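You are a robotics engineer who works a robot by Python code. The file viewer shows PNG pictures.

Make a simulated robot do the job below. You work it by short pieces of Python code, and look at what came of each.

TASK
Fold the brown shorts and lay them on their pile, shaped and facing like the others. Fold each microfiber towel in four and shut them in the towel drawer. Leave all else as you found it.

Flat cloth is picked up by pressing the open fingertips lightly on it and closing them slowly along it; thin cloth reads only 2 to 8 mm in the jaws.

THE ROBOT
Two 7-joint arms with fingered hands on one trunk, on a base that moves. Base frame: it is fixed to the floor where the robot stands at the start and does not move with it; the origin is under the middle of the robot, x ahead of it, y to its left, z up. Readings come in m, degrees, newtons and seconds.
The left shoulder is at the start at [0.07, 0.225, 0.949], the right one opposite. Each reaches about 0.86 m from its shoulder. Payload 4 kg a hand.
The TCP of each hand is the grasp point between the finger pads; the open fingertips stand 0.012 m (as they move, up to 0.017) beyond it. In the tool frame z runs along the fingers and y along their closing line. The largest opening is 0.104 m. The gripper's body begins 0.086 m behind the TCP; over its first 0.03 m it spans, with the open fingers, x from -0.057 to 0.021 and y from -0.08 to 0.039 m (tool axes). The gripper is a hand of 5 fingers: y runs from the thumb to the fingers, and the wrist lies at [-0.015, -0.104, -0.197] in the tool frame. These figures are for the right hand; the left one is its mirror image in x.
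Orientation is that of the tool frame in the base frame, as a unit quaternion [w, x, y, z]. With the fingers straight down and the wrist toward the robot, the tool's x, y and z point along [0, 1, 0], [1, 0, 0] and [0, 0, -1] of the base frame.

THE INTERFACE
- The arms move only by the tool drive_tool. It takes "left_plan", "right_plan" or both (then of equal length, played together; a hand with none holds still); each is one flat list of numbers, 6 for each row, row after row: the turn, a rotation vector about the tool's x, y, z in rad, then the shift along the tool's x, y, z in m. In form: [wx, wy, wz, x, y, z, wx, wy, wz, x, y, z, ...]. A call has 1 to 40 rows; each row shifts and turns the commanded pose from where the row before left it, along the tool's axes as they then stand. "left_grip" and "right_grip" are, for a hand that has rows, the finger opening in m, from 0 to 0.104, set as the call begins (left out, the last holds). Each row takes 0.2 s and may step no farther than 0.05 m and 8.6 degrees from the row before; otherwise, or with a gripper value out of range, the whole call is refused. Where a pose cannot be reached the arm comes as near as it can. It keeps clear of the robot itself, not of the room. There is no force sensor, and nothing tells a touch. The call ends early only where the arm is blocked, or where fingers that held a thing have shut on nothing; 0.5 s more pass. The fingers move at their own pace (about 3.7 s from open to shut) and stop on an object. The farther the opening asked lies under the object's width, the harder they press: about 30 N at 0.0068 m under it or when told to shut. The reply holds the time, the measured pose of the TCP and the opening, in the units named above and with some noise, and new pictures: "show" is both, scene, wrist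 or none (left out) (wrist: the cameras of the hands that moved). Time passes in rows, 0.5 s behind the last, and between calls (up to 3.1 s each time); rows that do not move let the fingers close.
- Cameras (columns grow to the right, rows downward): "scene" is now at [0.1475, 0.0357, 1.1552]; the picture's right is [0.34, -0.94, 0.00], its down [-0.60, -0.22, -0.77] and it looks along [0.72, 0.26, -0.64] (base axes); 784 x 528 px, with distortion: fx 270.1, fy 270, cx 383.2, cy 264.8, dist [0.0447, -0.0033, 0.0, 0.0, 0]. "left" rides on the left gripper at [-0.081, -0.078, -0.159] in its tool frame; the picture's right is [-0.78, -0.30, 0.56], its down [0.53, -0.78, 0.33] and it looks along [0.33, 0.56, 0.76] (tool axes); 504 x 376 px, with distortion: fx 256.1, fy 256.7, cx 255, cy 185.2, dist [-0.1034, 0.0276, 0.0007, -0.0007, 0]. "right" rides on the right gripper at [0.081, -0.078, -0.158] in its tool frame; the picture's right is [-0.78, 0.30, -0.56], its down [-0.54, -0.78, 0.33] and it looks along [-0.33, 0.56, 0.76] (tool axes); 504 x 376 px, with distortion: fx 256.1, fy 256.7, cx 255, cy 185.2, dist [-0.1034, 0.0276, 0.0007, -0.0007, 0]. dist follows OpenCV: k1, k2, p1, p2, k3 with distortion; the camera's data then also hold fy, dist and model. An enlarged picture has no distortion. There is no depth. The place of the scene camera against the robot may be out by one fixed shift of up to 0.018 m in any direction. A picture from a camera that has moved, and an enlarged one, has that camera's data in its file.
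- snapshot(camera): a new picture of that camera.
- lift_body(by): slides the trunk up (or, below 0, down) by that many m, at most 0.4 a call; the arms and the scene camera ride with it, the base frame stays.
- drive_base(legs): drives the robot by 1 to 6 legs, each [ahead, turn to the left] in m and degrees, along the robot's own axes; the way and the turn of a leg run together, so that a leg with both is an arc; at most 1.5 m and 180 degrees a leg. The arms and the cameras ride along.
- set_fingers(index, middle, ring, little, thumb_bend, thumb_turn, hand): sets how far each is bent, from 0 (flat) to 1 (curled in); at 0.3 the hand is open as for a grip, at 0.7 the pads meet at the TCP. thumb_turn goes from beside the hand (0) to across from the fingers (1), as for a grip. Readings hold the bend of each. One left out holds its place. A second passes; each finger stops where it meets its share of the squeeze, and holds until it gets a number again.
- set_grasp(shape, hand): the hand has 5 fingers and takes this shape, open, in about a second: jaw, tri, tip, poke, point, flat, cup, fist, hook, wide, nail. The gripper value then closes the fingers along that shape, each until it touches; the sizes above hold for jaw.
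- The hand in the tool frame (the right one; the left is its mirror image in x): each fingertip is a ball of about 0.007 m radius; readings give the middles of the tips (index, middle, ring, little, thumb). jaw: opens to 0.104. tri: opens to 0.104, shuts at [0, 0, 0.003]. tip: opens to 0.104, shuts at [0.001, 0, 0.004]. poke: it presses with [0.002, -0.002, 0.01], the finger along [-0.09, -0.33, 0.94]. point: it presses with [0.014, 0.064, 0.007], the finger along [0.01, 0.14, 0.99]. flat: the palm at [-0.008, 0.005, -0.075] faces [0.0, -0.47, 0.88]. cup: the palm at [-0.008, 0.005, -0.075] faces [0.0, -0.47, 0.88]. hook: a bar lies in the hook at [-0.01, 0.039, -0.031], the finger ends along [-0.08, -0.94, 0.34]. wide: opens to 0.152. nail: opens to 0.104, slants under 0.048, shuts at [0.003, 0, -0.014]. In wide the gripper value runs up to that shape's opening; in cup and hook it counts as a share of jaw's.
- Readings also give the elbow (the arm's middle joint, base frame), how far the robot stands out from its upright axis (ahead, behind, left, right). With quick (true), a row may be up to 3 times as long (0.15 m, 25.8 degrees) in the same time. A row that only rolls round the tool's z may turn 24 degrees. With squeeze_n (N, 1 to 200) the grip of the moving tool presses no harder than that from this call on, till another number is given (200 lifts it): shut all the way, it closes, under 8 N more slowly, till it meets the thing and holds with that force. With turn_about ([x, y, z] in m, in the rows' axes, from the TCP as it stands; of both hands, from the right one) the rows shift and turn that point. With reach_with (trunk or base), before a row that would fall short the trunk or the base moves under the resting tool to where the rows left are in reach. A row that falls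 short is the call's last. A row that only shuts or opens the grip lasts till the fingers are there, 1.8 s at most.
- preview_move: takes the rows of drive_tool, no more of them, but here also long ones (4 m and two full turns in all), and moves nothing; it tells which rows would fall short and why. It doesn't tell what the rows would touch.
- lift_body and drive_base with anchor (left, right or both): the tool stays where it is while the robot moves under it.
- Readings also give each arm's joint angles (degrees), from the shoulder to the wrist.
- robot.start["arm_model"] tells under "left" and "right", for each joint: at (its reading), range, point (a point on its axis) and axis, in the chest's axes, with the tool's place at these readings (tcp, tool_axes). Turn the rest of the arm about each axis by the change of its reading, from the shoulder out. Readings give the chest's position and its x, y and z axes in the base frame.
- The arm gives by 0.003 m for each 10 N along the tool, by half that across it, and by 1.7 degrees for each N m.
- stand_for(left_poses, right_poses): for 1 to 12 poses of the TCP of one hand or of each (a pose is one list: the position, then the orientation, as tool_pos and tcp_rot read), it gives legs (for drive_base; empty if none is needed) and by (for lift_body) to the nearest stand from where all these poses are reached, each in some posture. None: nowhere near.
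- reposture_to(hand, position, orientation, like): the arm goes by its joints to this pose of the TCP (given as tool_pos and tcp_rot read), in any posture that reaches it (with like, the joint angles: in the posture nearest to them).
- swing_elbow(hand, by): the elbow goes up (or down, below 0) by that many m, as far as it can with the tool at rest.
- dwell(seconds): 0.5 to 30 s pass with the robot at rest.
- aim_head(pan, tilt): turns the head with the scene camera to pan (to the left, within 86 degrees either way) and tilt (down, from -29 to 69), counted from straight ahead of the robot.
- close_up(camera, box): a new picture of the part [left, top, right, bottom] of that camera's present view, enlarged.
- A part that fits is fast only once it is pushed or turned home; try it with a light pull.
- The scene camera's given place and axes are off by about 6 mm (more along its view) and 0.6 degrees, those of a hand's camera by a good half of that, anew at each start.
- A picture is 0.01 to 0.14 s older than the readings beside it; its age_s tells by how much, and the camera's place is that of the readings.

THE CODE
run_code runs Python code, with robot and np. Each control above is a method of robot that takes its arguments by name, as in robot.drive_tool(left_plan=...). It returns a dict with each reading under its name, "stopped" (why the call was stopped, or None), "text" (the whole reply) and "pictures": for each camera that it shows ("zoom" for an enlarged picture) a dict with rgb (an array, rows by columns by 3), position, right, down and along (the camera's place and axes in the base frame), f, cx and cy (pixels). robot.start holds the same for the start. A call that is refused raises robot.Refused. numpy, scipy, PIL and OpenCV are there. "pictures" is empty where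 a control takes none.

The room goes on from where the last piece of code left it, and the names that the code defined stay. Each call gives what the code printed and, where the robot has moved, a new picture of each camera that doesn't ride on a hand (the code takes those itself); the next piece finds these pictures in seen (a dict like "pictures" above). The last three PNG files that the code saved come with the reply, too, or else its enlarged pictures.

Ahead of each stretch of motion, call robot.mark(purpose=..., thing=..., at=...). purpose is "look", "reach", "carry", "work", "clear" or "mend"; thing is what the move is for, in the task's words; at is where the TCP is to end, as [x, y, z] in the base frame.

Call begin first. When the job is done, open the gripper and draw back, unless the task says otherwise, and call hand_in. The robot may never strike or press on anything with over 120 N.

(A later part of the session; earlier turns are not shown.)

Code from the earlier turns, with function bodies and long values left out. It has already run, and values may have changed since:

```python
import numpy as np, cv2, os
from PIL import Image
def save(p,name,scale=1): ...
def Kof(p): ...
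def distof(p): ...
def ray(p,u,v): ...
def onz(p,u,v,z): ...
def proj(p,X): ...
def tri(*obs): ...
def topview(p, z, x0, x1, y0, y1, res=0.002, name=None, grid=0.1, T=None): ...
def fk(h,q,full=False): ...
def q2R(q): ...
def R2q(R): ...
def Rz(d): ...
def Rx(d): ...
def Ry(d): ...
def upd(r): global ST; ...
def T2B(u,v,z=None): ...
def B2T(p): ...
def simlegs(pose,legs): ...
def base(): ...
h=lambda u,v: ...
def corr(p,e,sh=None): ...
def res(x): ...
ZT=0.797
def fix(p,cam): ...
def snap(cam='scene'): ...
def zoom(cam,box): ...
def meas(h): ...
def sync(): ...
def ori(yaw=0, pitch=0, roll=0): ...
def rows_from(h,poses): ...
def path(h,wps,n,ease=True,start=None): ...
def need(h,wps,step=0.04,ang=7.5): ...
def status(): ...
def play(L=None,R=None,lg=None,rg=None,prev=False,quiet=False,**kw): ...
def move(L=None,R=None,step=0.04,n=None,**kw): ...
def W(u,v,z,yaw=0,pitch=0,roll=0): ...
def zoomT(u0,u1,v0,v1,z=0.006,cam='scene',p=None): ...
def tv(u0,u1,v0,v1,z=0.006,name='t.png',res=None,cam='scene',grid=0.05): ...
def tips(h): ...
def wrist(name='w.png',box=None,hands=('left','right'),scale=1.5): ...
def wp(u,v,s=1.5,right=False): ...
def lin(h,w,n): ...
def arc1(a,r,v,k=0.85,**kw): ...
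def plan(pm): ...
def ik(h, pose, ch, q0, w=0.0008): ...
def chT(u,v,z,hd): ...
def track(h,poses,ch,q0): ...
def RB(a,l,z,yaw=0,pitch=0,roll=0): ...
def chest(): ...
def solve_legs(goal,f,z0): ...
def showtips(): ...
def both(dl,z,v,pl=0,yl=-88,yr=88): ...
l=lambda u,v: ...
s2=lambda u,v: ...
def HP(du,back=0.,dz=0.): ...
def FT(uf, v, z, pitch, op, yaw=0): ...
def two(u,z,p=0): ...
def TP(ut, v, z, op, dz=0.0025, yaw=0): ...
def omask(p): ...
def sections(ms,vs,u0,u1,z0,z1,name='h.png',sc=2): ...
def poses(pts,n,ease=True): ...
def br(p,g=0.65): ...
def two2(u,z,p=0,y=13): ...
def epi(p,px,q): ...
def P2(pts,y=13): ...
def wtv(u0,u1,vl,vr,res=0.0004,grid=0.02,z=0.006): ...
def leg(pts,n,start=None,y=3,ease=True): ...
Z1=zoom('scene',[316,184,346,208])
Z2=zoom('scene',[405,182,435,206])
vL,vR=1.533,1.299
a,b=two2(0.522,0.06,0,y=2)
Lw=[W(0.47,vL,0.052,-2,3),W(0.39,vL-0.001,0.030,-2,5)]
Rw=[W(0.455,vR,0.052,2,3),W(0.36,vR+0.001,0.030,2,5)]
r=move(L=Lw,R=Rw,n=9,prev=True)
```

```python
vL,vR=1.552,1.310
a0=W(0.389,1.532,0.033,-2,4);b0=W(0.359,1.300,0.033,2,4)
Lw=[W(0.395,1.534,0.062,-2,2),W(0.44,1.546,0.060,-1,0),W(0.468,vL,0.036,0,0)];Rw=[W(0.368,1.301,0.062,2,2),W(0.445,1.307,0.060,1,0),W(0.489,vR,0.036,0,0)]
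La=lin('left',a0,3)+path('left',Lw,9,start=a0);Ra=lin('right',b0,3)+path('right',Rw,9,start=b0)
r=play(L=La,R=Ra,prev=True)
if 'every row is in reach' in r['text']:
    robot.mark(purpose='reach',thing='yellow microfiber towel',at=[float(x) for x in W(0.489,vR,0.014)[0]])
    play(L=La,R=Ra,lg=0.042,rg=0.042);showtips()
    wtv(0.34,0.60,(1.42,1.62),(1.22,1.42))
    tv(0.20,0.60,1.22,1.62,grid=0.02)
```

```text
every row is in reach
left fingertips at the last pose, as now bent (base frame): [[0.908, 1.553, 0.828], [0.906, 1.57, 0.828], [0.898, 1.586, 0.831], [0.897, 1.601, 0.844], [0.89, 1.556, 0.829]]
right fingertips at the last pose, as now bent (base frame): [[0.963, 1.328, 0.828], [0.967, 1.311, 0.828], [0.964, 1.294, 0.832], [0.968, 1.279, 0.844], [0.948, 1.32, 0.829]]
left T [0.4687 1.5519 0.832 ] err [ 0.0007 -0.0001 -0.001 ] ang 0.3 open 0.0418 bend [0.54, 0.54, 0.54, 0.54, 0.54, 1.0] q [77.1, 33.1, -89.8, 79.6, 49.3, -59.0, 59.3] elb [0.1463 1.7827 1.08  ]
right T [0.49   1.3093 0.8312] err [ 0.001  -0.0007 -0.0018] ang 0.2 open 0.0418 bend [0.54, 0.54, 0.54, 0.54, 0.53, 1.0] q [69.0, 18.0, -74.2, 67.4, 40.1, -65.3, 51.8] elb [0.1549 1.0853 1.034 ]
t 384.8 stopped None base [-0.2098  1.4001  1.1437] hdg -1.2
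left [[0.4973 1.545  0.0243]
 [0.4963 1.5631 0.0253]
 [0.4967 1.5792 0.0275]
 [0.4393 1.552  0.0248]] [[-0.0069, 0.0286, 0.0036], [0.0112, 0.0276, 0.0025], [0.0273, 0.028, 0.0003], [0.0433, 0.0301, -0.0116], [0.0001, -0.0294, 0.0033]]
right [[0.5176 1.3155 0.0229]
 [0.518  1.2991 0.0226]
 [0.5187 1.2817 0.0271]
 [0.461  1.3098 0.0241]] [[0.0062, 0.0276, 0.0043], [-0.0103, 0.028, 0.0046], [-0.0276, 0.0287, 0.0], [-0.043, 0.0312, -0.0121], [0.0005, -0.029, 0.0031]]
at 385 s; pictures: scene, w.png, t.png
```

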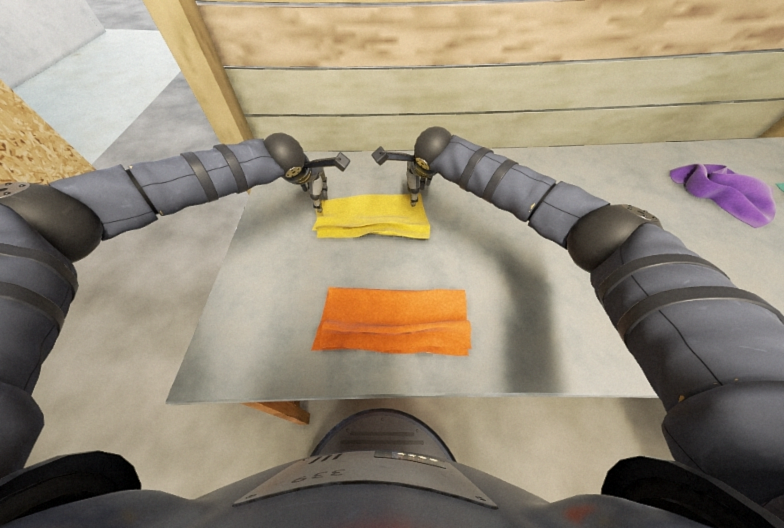

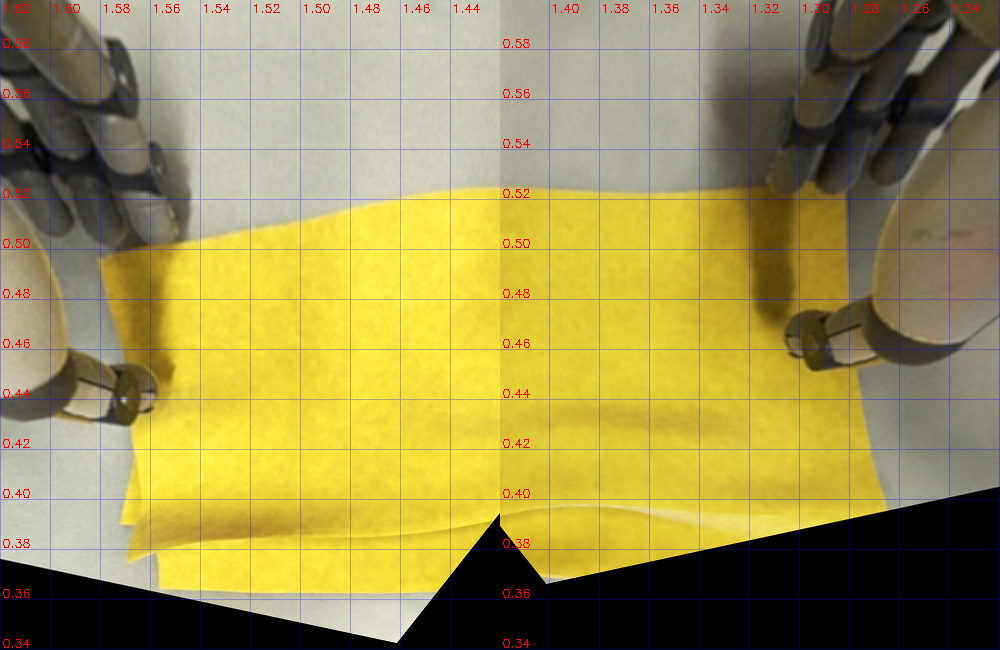

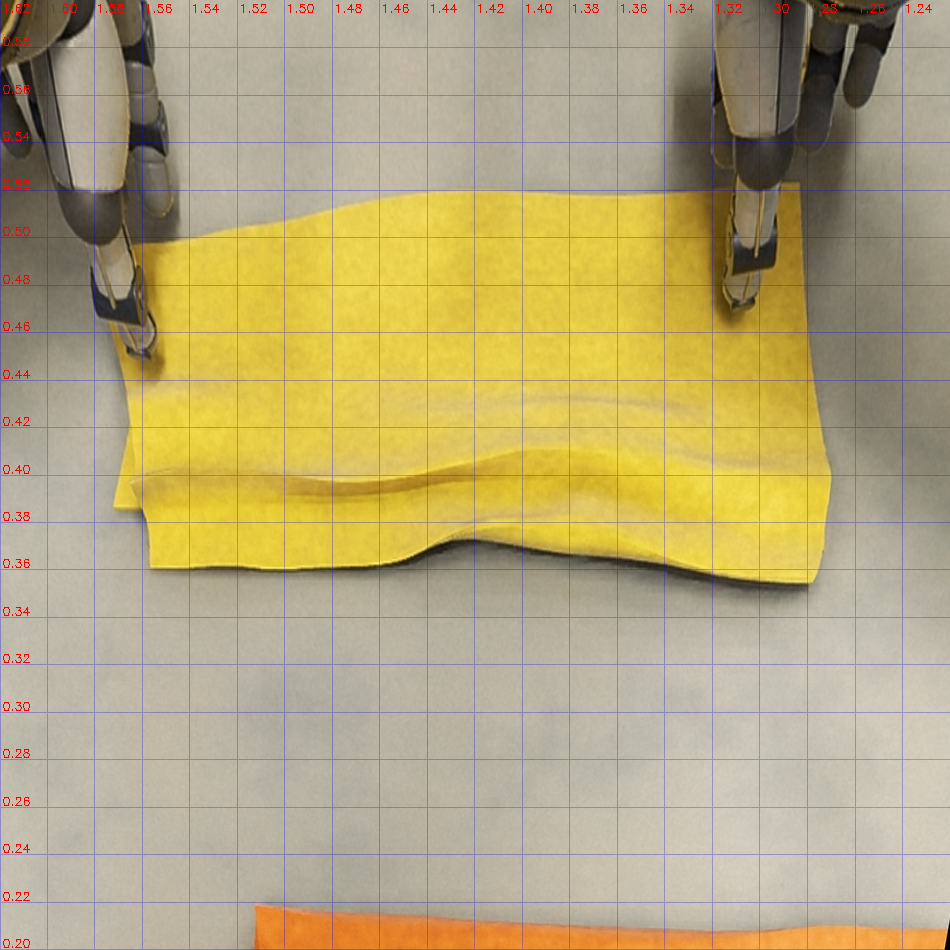

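```python
vL,vR=1.547,1.308
a=W(0.4655,vL,0.0143,0,0);b=W(0.4895,vR,0.0145,0,0)
move(L=[a],R=[b],n=4,quiet=True);showtips()
a1=W(0.457,vL,0.0143,0,0);b1=W(0.479,vR,0.0145,0,0)
play(L=lin('left',a1,7)+[a1],R=lin('right',b1,7)+[b1],lg=0.004,rg=0.004);showtips()
wtv(0.34,0.60,(1.42,1.62),(1.22,1.42))
wrist('z.png',box=[225,160,365,280],scale=1.3);
```

```text
left [[0.4944 1.5401 0.0056]
 [0.4934 1.5582 0.0067]
 [0.4938 1.5743 0.0088]
 [0.4365 1.5481 0.0062]] [[-0.0069, 0.0286, 0.0036], [0.0112, 0.0276, 0.0025], [0.0273, 0.028, 0.0003], [0.0433, 0.0301, -0.0116], [0.0011, -0.0293, 0.0032]]
right [[0.5173 1.3148 0.0047]
 [0.5177 1.2983 0.0044]
 [0.5184 1.281  0.0089]
 [0.4607 1.309  0.0055]] [[0.0062, 0.0276, 0.0043], [-0.0103, 0.028, 0.0046], [-0.0276, 0.0287, 0.0], [-0.043, 0.0312, -0.0121], [0.0005, -0.029, 0.0031]]
left T [0.4571 1.547  0.8117] err [0.0001 0.     0.0004] ang 0.2 open 0.0043 bend [0.71, 0.71, 0.71, 0.71, 0.73, 1.0] q [75.8, 33.1, -91.8, 81.1, 46.8, -57.8, 62.8] elb [0.1443 1.7829 1.0729]
right T [0.4797 1.3087 0.8124] err [0.0007 0.0007 0.0009] ang 0.4 open 0.0034 bend [0.7, 0.7, 0.71, 0.71, 0.68, 1.0] q [67.6, 19.2, -76.1, 69.3, 38.9, -63.7, 54.4] elb [0.15   1.0789 1.027 ]
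t 388.1 stopped None base [-0.2111  1.4002  1.1436] hdg -1.2
left [[0.4627 1.5411 0.005 ]
 [0.4625 1.5584 0.005 ]
 [0.4611 1.5737 0.0077]
 [0.4544 1.547  0.0073]] [[-0.0059, 0.0056, 0.0027], [0.0114, 0.0054, 0.0027], [0.0267, 0.004, -0.0001], [0.0433, 0.0057, -0.0122], [0.0, -0.0027, 0.0004]]
right [[0.4859 1.314  0.0049]
 [0.4869 1.2977 0.0056]
 [0.4827 1.2809 0.0078]
 [0.4723 1.308  0.0057]] [[0.0053, 0.0062, 0.0035], [-0.011, 0.0072, 0.0028], [-0.0278, 0.0029, 0.0005], [-0.0428, 0.0051, -0.0118], [-0.0007, -0.0074, 0.0027]]
at 388 s; pictures: scene, w.png, z.png
```

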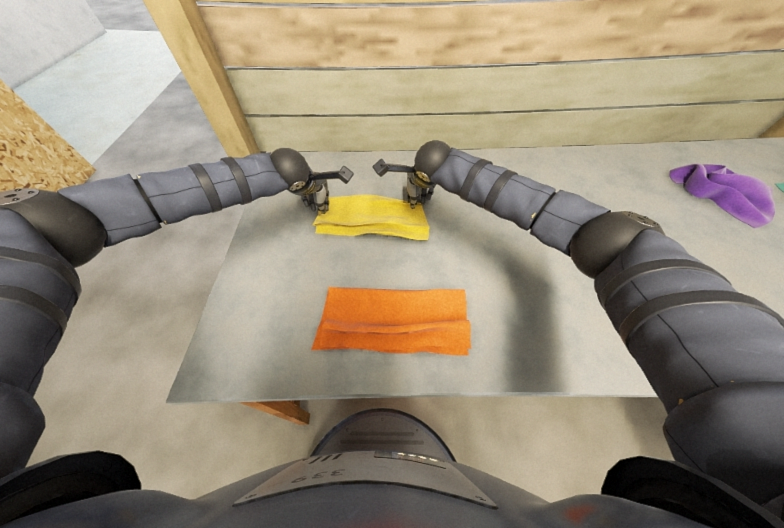

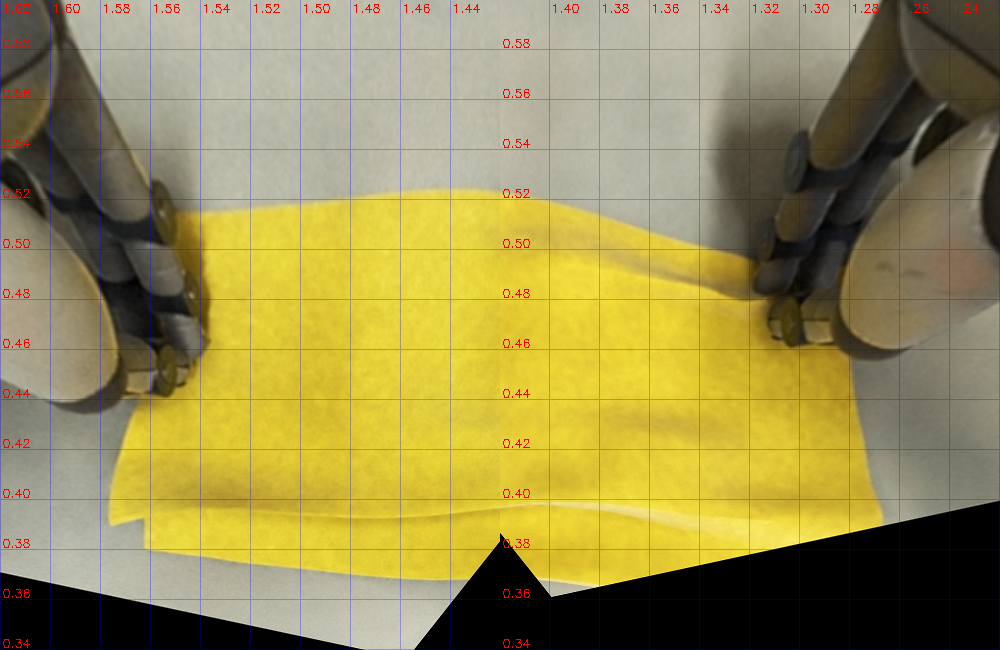

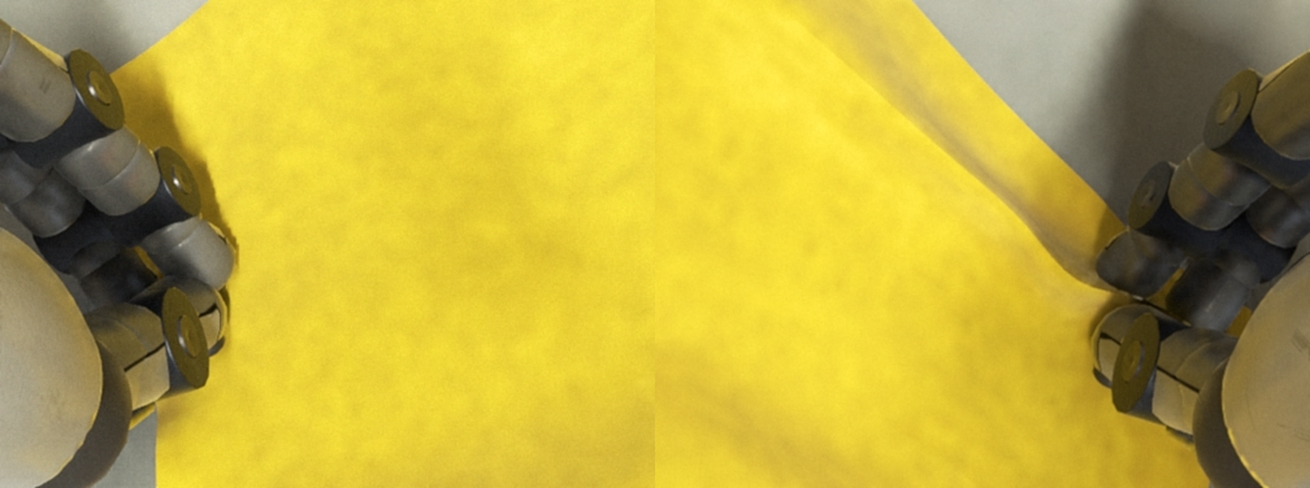

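```python
robot.mark(purpose='mend',thing='yellow microfiber towel',at=[float(x) for x in W(0.478,1.547,0.013)[0]])
a0=W(0.458,vL,0.029,0,0);a1=W(0.478,vL,0.029,0,-0.3);a2=W(0.478,vL,0.0126,0,-0.3)
play(L=lin('left',a0,2),quiet=True)
play(L=lin('left',a1,6)+path('left',[a2],3,False,a1),lg=0.045,quiet=True);showtips()
wtv(0.34,0.60,(1.42,1.62),(1.22,1.42))
```

```text
left [[0.5085 1.5413 0.0061]
 [0.5083 1.5579 0.0052]
 [0.5087 1.5755 0.0096]
 [0.4482 1.5478 0.0062]] [[-0.0058, 0.0296, 0.0034], [0.0108, 0.0294, 0.0042], [0.0284, 0.0298, -0.0002], [0.0422, 0.0321, -0.0117], [0.0007, -0.0307, 0.0035]]
right [[0.4857 1.3141 0.005 ]
 [0.4869 1.2971 0.006 ]
 [0.4812 1.2803 0.0075]
 [0.47   1.3082 0.0059]] [[0.006, 0.0061, 0.0039], [-0.011, 0.0072, 0.0028], [-0.0278, 0.0015, 0.0012], [-0.0425, 0.003, -0.0124], [0.0001, -0.0096, 0.0028]]
at 392 s; pictures: scene, w.png
```

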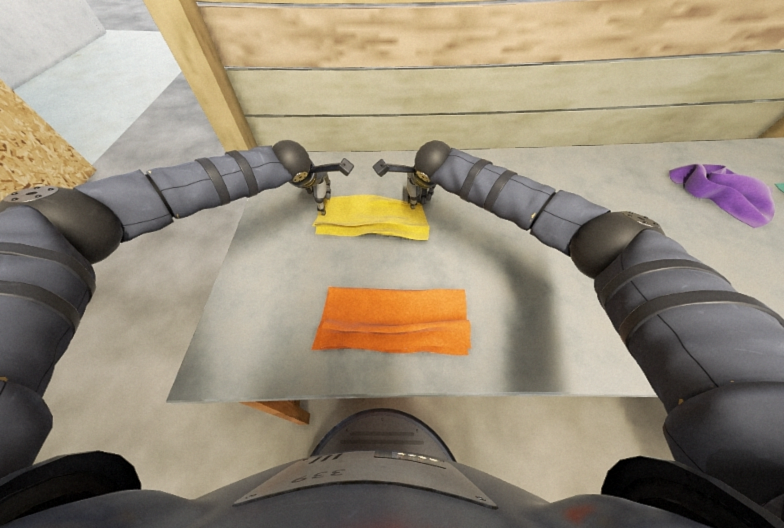

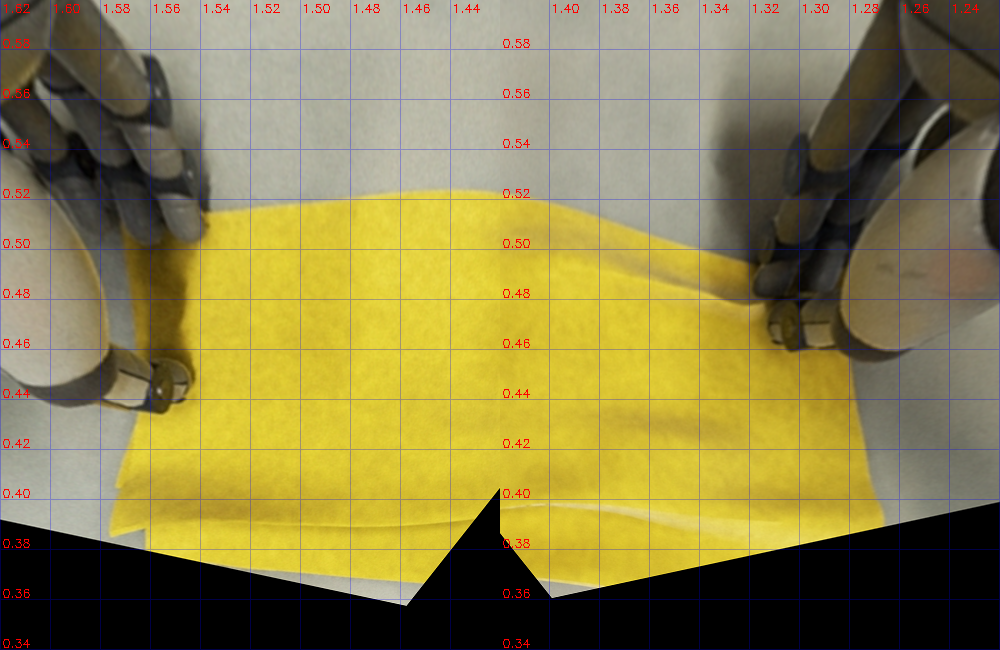

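```python
a2=W(0.478,vL,0.0128,0,-1.9);a3=W(0.459,vL,0.0128,0,-4)
play(L=[a2],quiet=True);showtips()
play(L=lin('left',a3,7)+[a3]*2,lg=0.004);showtips()
wtv(0.34,0.60,(1.42,1.62),(1.22,1.42))
wrist('z.png',box=[225,160,365,280],scale=1.3);
```

```text
left [[0.5082 1.5399 0.0047]
 [0.5078 1.5576 0.0058]
 [0.5092 1.5749 0.0086]
 [0.4485 1.5462 0.0068]] [[-0.0066, 0.029, 0.0038], [0.0111, 0.0285, 0.0027], [0.0284, 0.0298, -0.0002], [0.0422, 0.0321, -0.0117], [-0.0004, -0.0308, 0.0032]]
right [[0.4857 1.3141 0.005 ]
 [0.4869 1.2971 0.006 ]
 [0.4812 1.2803 0.0075]
 [0.47   1.3082 0.006 ]] [[0.006, 0.0061, 0.0039], [-0.011, 0.0072, 0.0028], [-0.0278, 0.0015, 0.0012], [-0.0425, 0.003, -0.0124], [0.0001, -0.0096, 0.0028]]
left T [0.4604 1.5464 0.8127] err [ 0.0014 -0.0006  0.0029] ang 0.5 open 0.0053 bend [0.7, 0.7, 0.7, 0.7, 0.68, 1.0] q [76.6, 31.4, -91.4, 77.1, 52.3, -58.6, 58.1] elb [0.1501 1.774  1.076 ]
right T [0.4796 1.3081 0.8128] err [0.0006 0.0001 0.0013] ang 0.4 open 0.0019 bend [0.7, 0.7, 0.71, 0.71, 0.69, 1.0] q [67.5, 19.2, -76.1, 69.2, 38.9, -63.6, 54.4] elb [0.15   1.0789 1.027 ]
t 395.2 stopped None base [-0.2113  1.4001  1.1442] hdg -1.2
left [[0.4691 1.5405 0.0053]
 [0.4676 1.5575 0.0042]
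 [0.4682 1.5745 0.0065]
 [0.4543 1.5451 0.0074]] [[-0.0059, 0.0089, 0.0029], [0.0111, 0.0074, 0.004], [0.0281, 0.0078, 0.0016], [0.0432, 0.0101, -0.0118], [-0.0013, -0.006, 0.0017]]
right [[0.4857 1.3141 0.005 ]
 [0.4869 1.2971 0.006 ]
 [0.4812 1.2803 0.0075]
 [0.47   1.3082 0.006 ]] [[0.006, 0.0061, 0.0039], [-0.011, 0.0072, 0.0028], [-0.0278, 0.0015, 0.0012], [-0.0425, 0.003, -0.0124], [0.0001, -0.0096, 0.0028]]
at 395 s; pictures: scene, w.png, z.png
```

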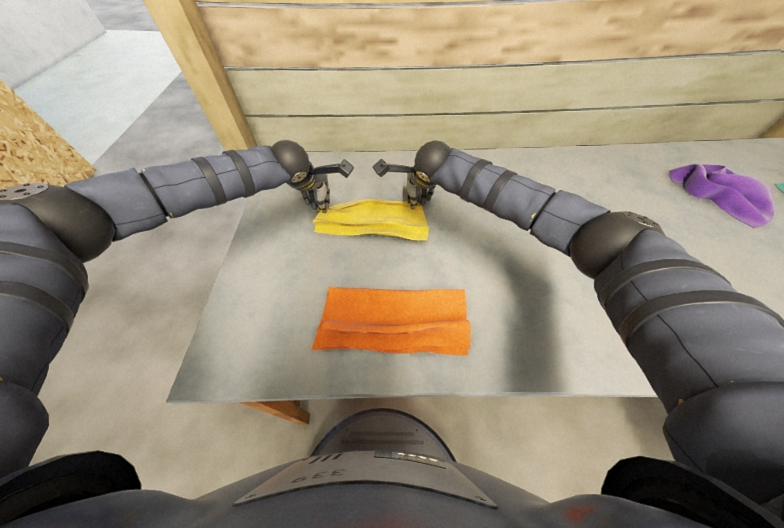

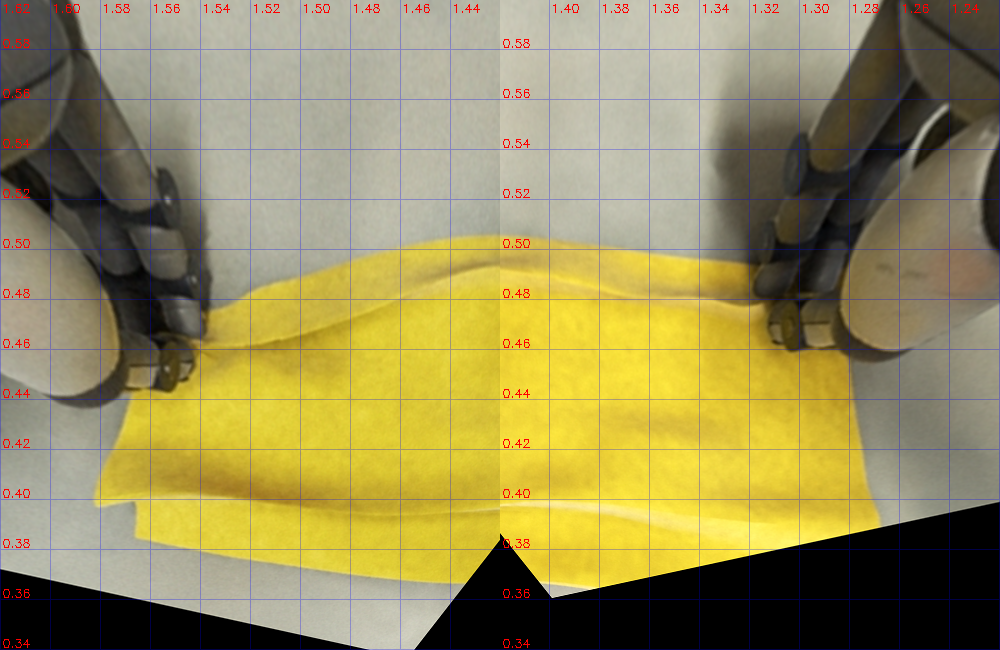

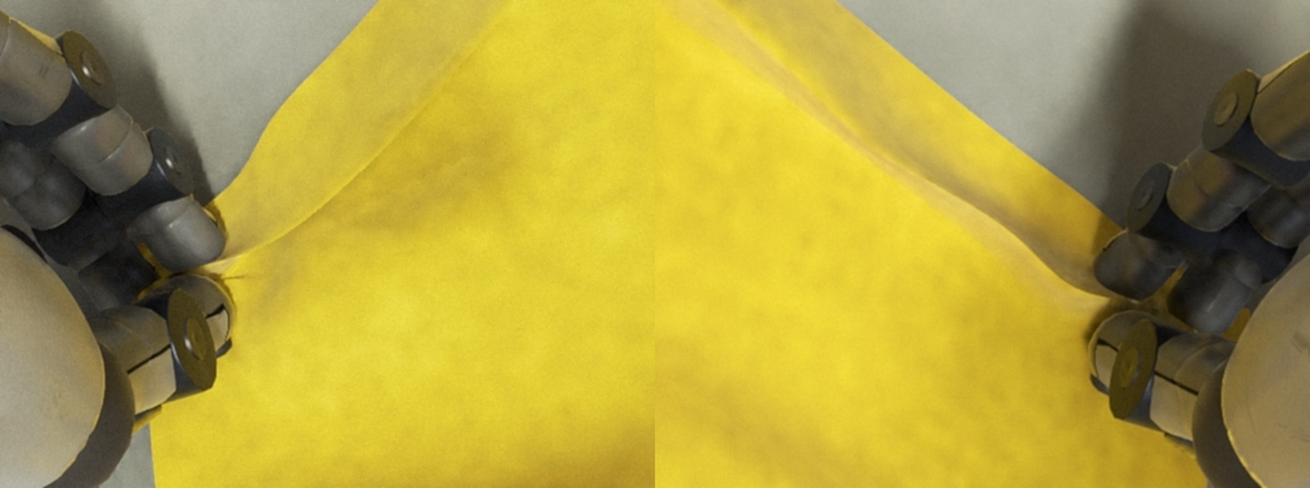

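```python
vL,vR=1.545,1.309
robot.mark(purpose='work',thing='yellow microfiber towel',at=[float(x) for x in W(0.48,vR,0.32)[0]])
a,b=two2(0.465,0.095,0,y=2)
move(L=[a],R=[b],n=7)
wrist('z.png',box=[200,110,420,320],scale=1.2)
ZS=zoom('scene',[300,150,450,250]);Image.fromarray(ZS['rgb']).save('t.png')
```

```text
left T [0.466  1.5455 0.8915] err [ 0.001   0.0005 -0.0005] ang 0.3 open 0.0031 bend [0.68, 0.7, 0.71, 0.71, 0.71, 1.0] q [83.2, 34.1, -89.2, 83.1, 54.7, -63.3, 56.5] elb [0.1491 1.7883 1.111 ]
right T [0.4652 1.3086 0.891 ] err [ 0.0002 -0.0004 -0.001 ] ang 0.3 open 0.0019 bend [0.7, 0.7, 0.71, 0.71, 0.69, 1.0] q [73.4, 22.5, -73.3, 78.1, 44.4, -72.8, 52.5] elb [0.1555 1.061  1.06  ]
t 397.2 stopped None base [-0.2103  1.4002  1.1438] hdg -1.2
at 398 s; pictures: scene, z.png, t.png
```

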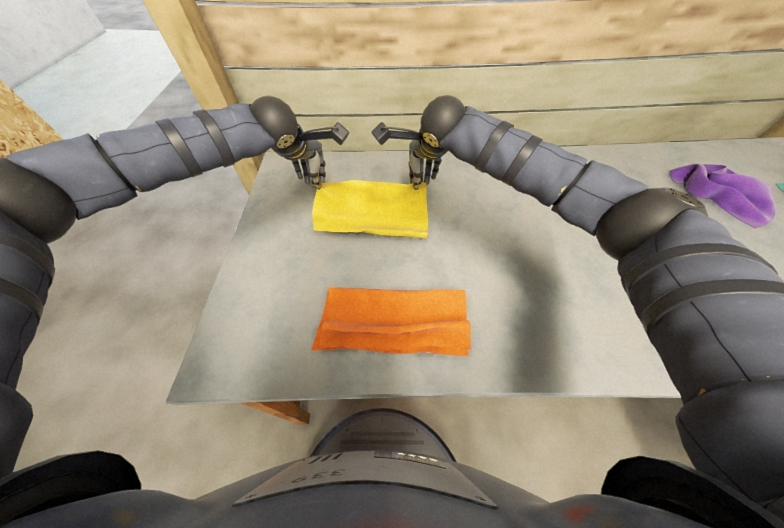

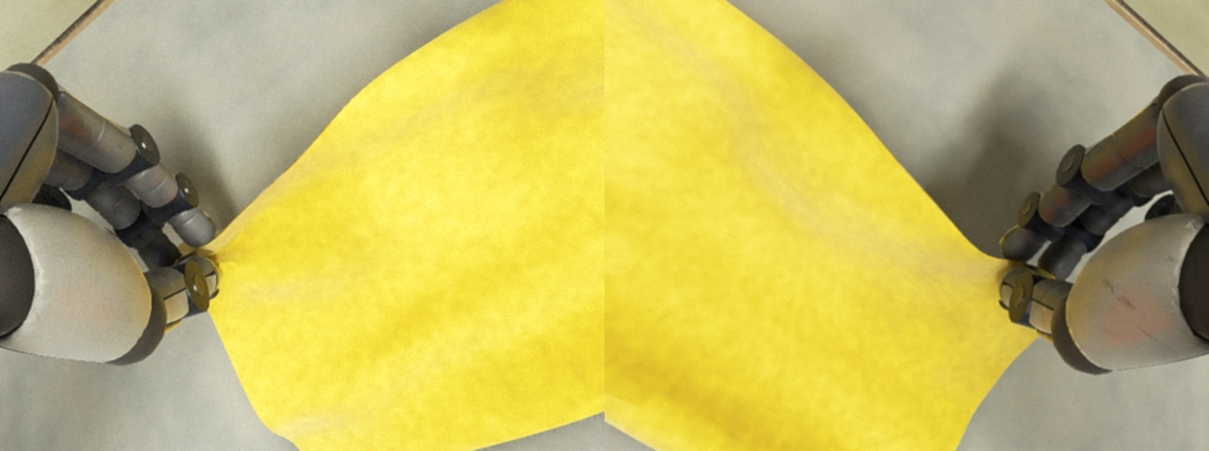

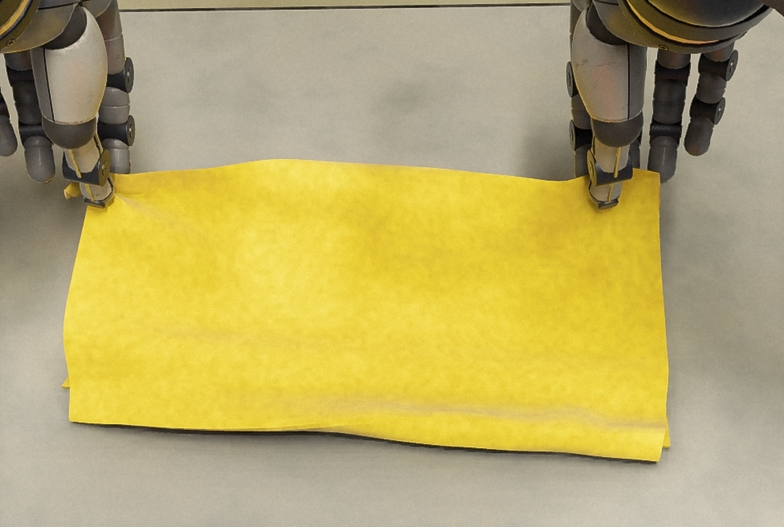

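```python
a,b=two2(0.50,0.31,5,y=2)
r=move(L=[a],R=[b],n=13,prev=True)
if 'every row is in reach' in r['text']:
    move(L=[a],R=[b],n=13)
    PW=wrist(scale=1.5)
    ZS=zoom('scene',[290,70,470,225]);Image.fromarray(ZS['rgb']).save('z.png')
```

```text
every row is in reach
left fingertips at the last pose, as now bent (base frame): [[0.945, 1.551, 1.103], [0.941, 1.567, 1.103], [0.935, 1.584, 1.105], [0.935, 1.598, 1.119], [0.928, 1.555, 1.103]]
right fingertips at the last pose, as now bent (base frame): [[0.973, 1.328, 1.102], [0.977, 1.312, 1.104], [0.975, 1.294, 1.105], [0.978, 1.279, 1.118], [0.96, 1.32, 1.102]]
left T [0.5013 1.5458 1.1055] err [ 0.0013  0.0008 -0.0015] ang 0.4 open 0.0059 bend [0.69, 0.69, 0.68, 0.68, 0.68, 1.0] q [100.0, 28.9, -79.6, 71.9, 65.8, -75.9, 42.7] elb [0.1594 1.7616 1.201 ]
right T [0.5007 1.3088 1.1057] err [ 0.0007 -0.0002 -0.0013] ang 0.3 open 0.0019 bend [0.7, 0.7, 0.71, 0.71, 0.69, 1.0] q [92.6, 16.5, -65.3, 66.7, 52.8, -83.4, 41.4] elb [0.1751 1.0926 1.169 ]
t 400.6 stopped None base [-0.21    1.4003  1.1459] hdg -1.2
at 402 s; pictures: scene, w.png, z.png
```

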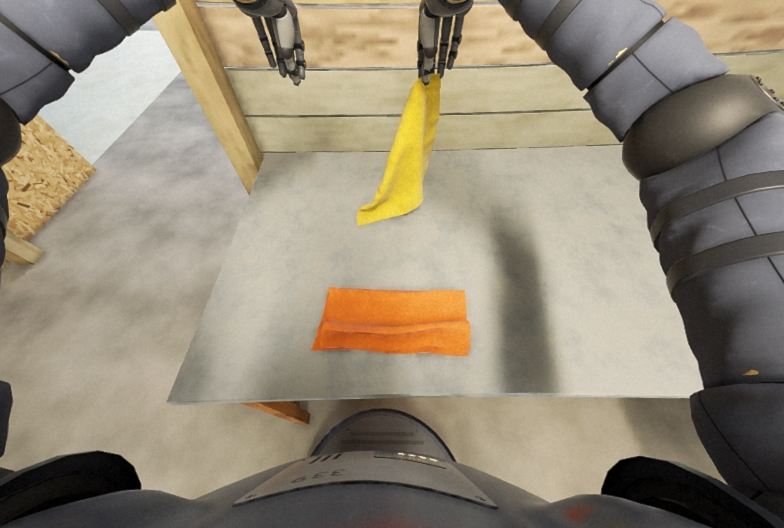

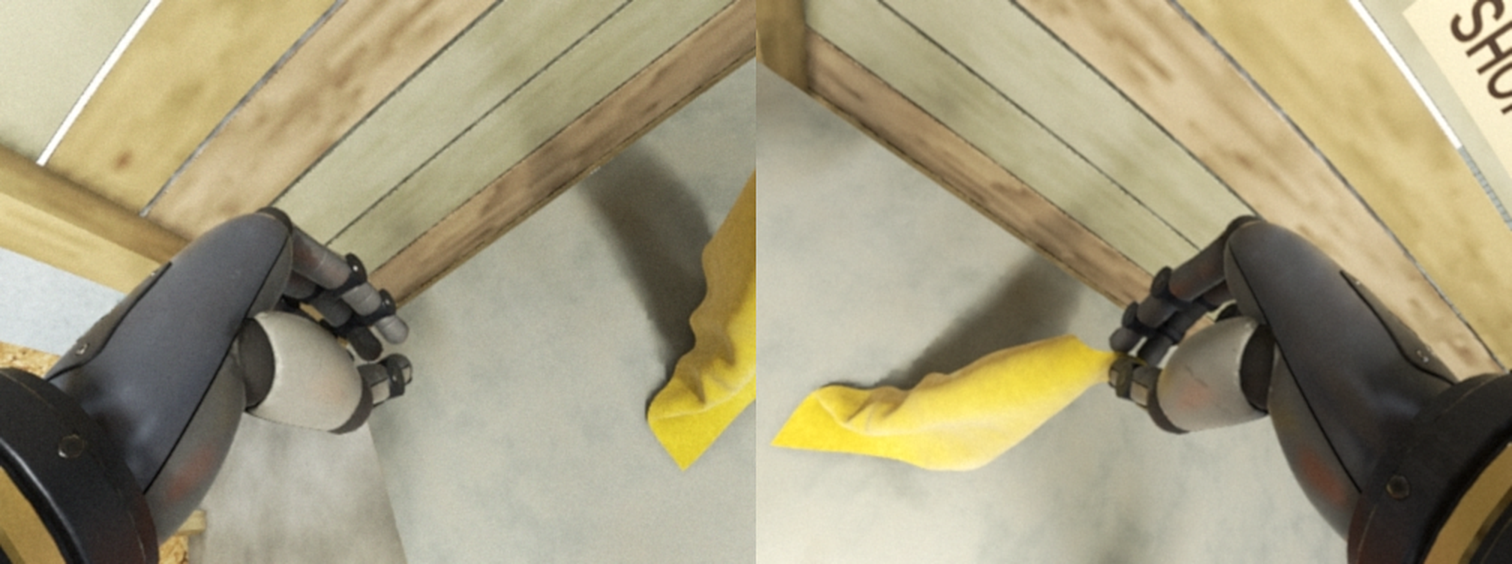

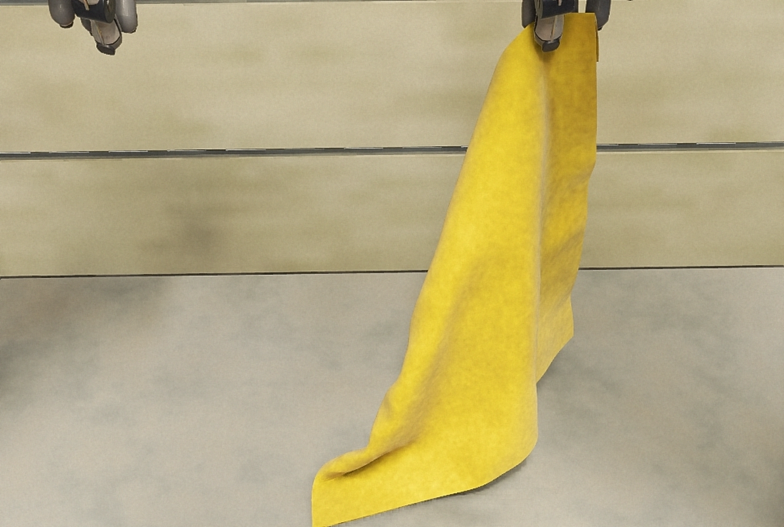

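```python
ZL=zoom('left',[384,110,504,330]);ZR=zoom('right',[0,190,250,340]);ZS=zoom('scene',[345,150,445,235])
Image.fromarray(np.hstack([ZL['rgb'],ZR['rgb']])).resize((1512,564),Image.LANCZOS).save('w.png');Image.fromarray(ZS['rgb']).save('z.png')
```

```text
at 406 s; pictures: w.png, z.png
```

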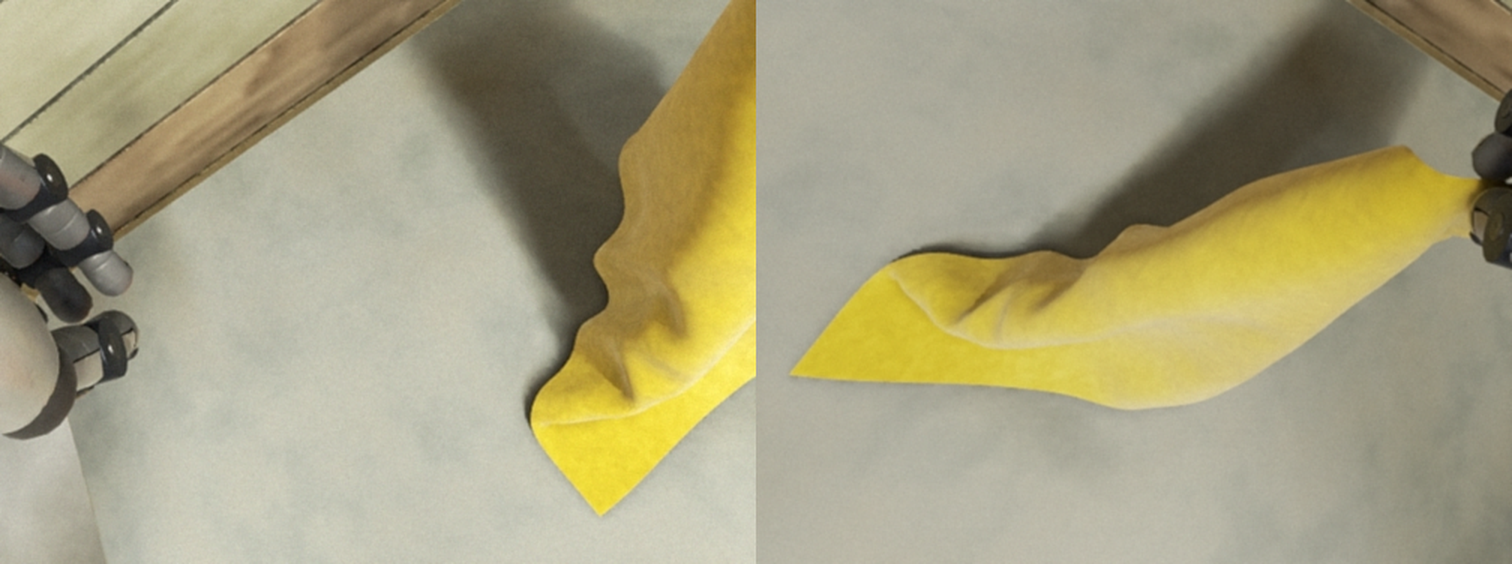

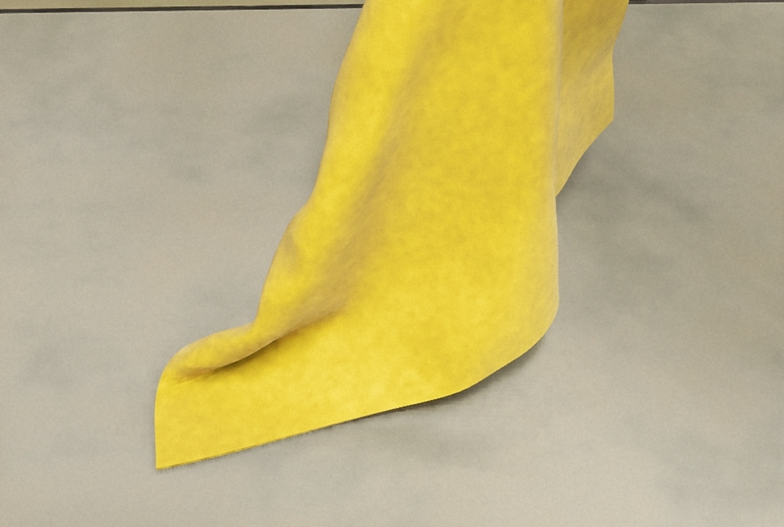

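```python
for px in ((157,468),(162,378),(330,422),(450,395)): print(px,B2T(onz(ZS,*px,ZT+0.006)))
o,d=ray(ZS,612,123)
for z in (0.03,0.045,0.06): print(z,B2T(o+d*(ZT+z-o[2])/d[2]))
Rw=[W(0.445,1.255,0.305,2,5),W(0.42,1.222,0.283,2,5)]
Ra=path('right',Rw,7)
La=path('left',[W(0.43,1.58,0.16,0,0)],7)
r=play(L=La,R=Ra,prev=True)
Rb=path('right',[W(0.47,1.217,0.243,2,10),W(0.55,1.213,0.168,2,22),W(0.63,1.21,0.085,2,35)],14,start=Ra[-1])
r=play(R=Ra+Rb,prev=True)
```

```text
(157, 468) [0.4025 1.4574 0.803 ]
(162, 378) [0.4554 1.4577 0.803 ]
(330, 422) [0.428  1.3853 0.803 ]
(450, 395) [0.4434 1.3336 0.803 ]
0.03 [0.5971 1.2509 0.827 ]
0.045 [0.5764 1.2552 0.842 ]
0.06 [0.5557 1.2595 0.857 ]
every row is in reach
left fingertips at the last pose, as now bent (base frame): [[0.87, 1.576, 0.952], [0.867, 1.592, 0.952], [0.865, 1.609, 0.956], [0.866, 1.623, 0.968], [0.851, 1.579, 0.954]]
right fingertips at the last pose, as now bent (base frame): [[0.906, 1.231, 1.075], [0.91, 1.214, 1.076], [0.908, 1.197, 1.078], [0.911, 1.182, 1.091], [0.893, 1.222, 1.075]]
every row is in reach
right fingertips at the last pose, as now bent (base frame): [[1.117, 1.249, 0.881], [1.12, 1.232, 0.882], [1.118, 1.215, 0.881], [1.114, 1.199, 0.892], [1.105, 1.241, 0.873]]
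at 406 s; pictures: scene
```

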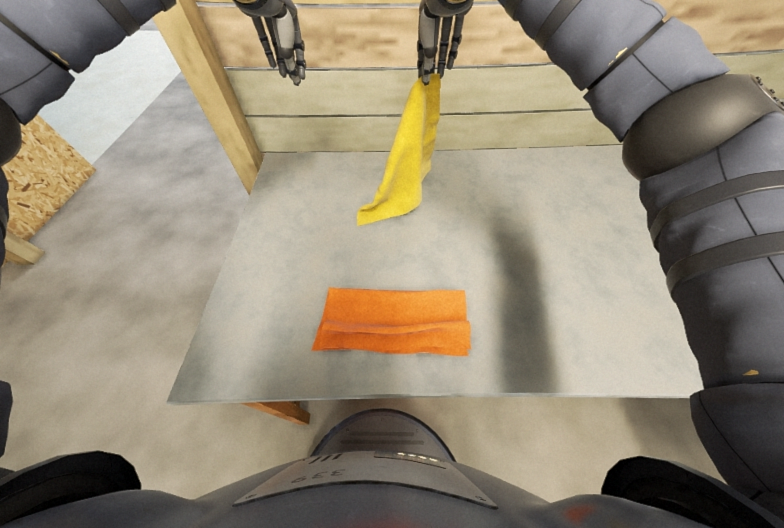

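```python
Rw=[W(0.43,1.25,0.305,2,3),W(0.375,1.205,0.282,2,0)]
Ra=path('right',Rw,9);La=path('left',[W(0.42,1.57,0.15,0,0)],9)
r=play(L=La,R=Ra,prev=True)
if 'every row is in reach' in r['text']:
    robot.mark(purpose='mend',thing='yellow microfiber towel',at=[float(x) for x in W(0.63,1.21,0.085)[0]])
    play(L=La,R=Ra,lg=0.045)
    PW=wrist(scale=1.5)
    ZS=zoom('scene',[330,90,530,260]);Image.fromarray(ZS['rgb']).save('z.png')
```

```text
every row is in reach
left fingertips at the last pose, as now bent (base frame): [[0.861, 1.564, 0.942], [0.859, 1.581, 0.942], [0.856, 1.598, 0.946], [0.857, 1.612, 0.958], [0.842, 1.568, 0.944]]
right fingertips at the last pose, as now bent (base frame): [[0.864, 1.208, 1.074], [0.868, 1.191, 1.075], [0.866, 1.173, 1.077], [0.869, 1.159, 1.09], [0.85, 1.199, 1.075]]
left T [0.4207 1.5702 0.9455] err [ 0.0007  0.0002 -0.0015] ang 0.2 open 0.045 bend [0.53, 0.53, 0.52, 0.53, 0.53, 1.0] q [84.4, 42.5, -82.9, 97.0, 55.3, -72.9, 58.7] elb [0.1226 1.8285 1.123 ]
right T [0.375  1.2043 1.0777] err [-0.     -0.0007 -0.0013] ang 0.3 open 0.0019 bend [0.7, 0.7, 0.71, 0.71, 0.69, 1.0] q [84.0, 41.8, -58.4, 102.0, 61.2, -94.2, 47.7] elb [0.11   0.9625 1.129 ]
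t 408.2 stopped None base [-0.2101  1.4     1.1459] hdg -1.2
at 410 s; pictures: scene, w.png, z.png
```

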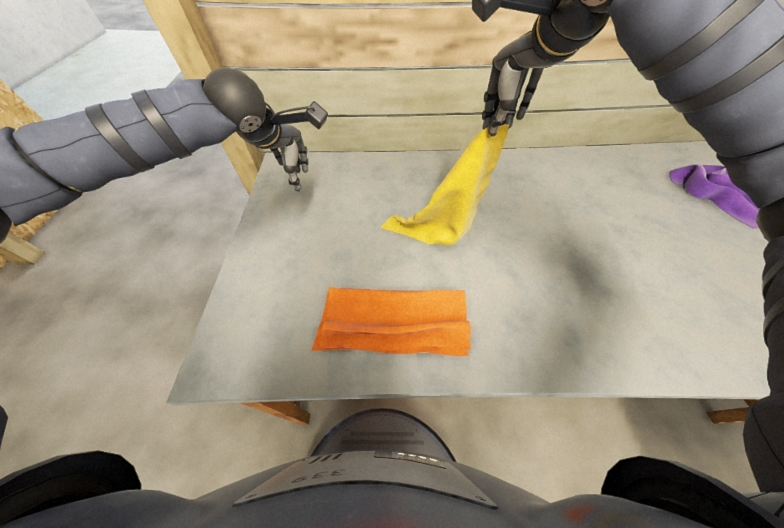

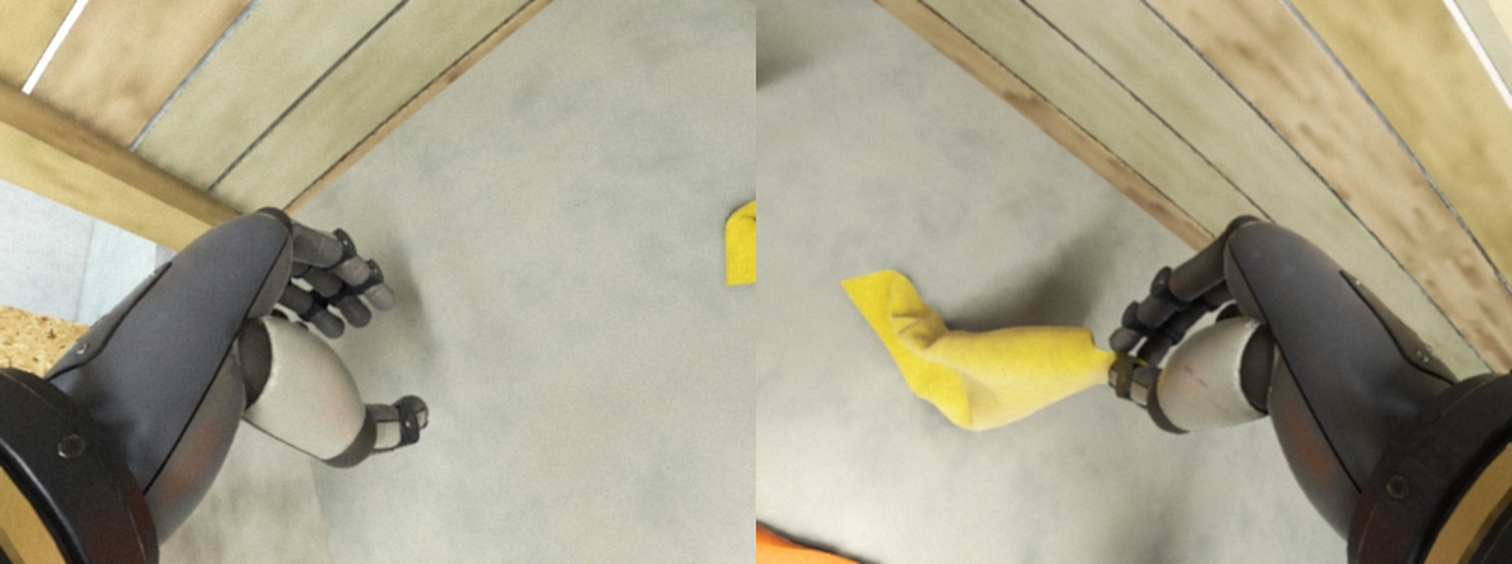

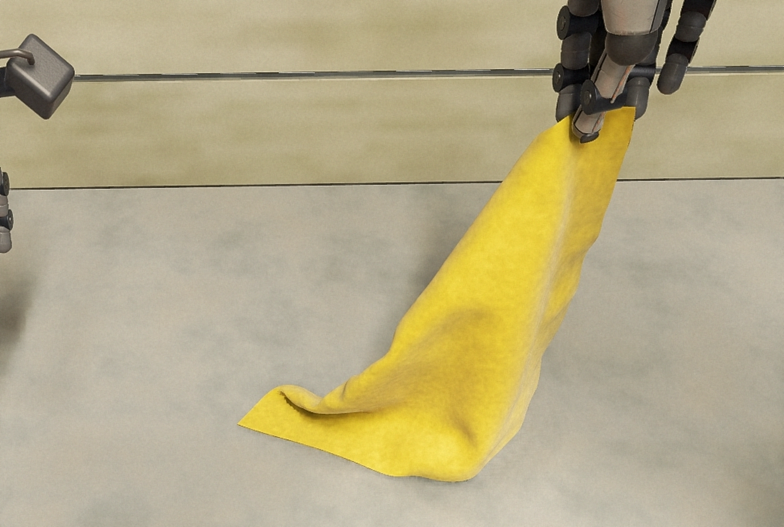

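```python
Rw=[W(0.36,1.215,0.305,-20,0),W(0.335,1.225,0.305,-55,0)]
Ra=path('right',Rw,9)
r=play(R=Ra,prev=True)
if 'every row is in reach' in r['text']:
    play(R=Ra)
    PW=wrist(scale=1.5)
    ZS=zoom('scene',[350,100,550,280]);Image.fromarray(ZS['rgb']).save('z.png')
```

```text
every row is in reach
right fingertips at the last pose, as now bent (base frame): [[0.825, 1.215, 1.097], [0.813, 1.202, 1.098], [0.797, 1.194, 1.1], [0.787, 1.183, 1.113], [0.81, 1.221, 1.098]]
Traceback (most recent call last):
  File "code158", line 5, in <module>
    play(R=Ra)
    ~~~~^^^^^^
  File "code15", line 38, in play
    r=upd(robot.drive_tool(**a,**kw))
          ~~~~~~~~~~~~~~~~^^^^^^^^^^
Refused: row 4 steps farther than a row can; nothing moved
at 410 s; pictures: scene
```

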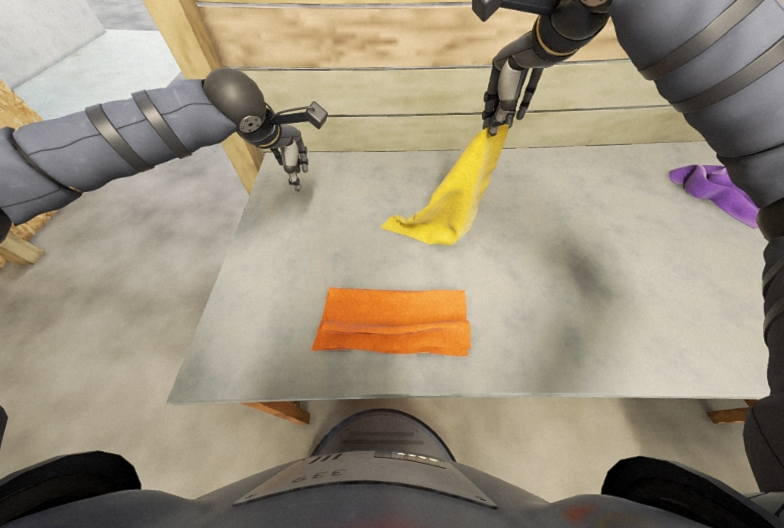

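```python
Ra=path('right',Rw,11)
play(R=Ra)
PW=wrist(scale=1.5)
ZS=zoom('scene',[350,100,550,280]);Image.fromarray(ZS['rgb']).save('z.png')
```

```text
left T [0.421  1.5706 0.9454] err [ 0.001   0.0006 -0.0016] ang 0.2 open 0.045 bend [0.53, 0.53, 0.52, 0.53, 0.53, 1.0] q [84.3, 42.5, -82.6, 97.0, 55.3, -73.1, 58.5] elb [0.1225 1.8275 1.122 ]
right T [0.335  1.2243 1.1003] err [ 0.     -0.0007 -0.0017] ang 0.1 open 0.0019 bend [0.7, 0.7, 0.71, 0.71, 0.69, 1.0] q [111.3, 29.6, -90.8, 97.4, 75.9, -115.2, 113.4] elb [0.13   1.0242 1.253 ]
t 412.9 stopped None base [-0.21    1.4003  1.145 ] hdg -1.2
at 414 s; pictures: scene, w.png, z.png
```

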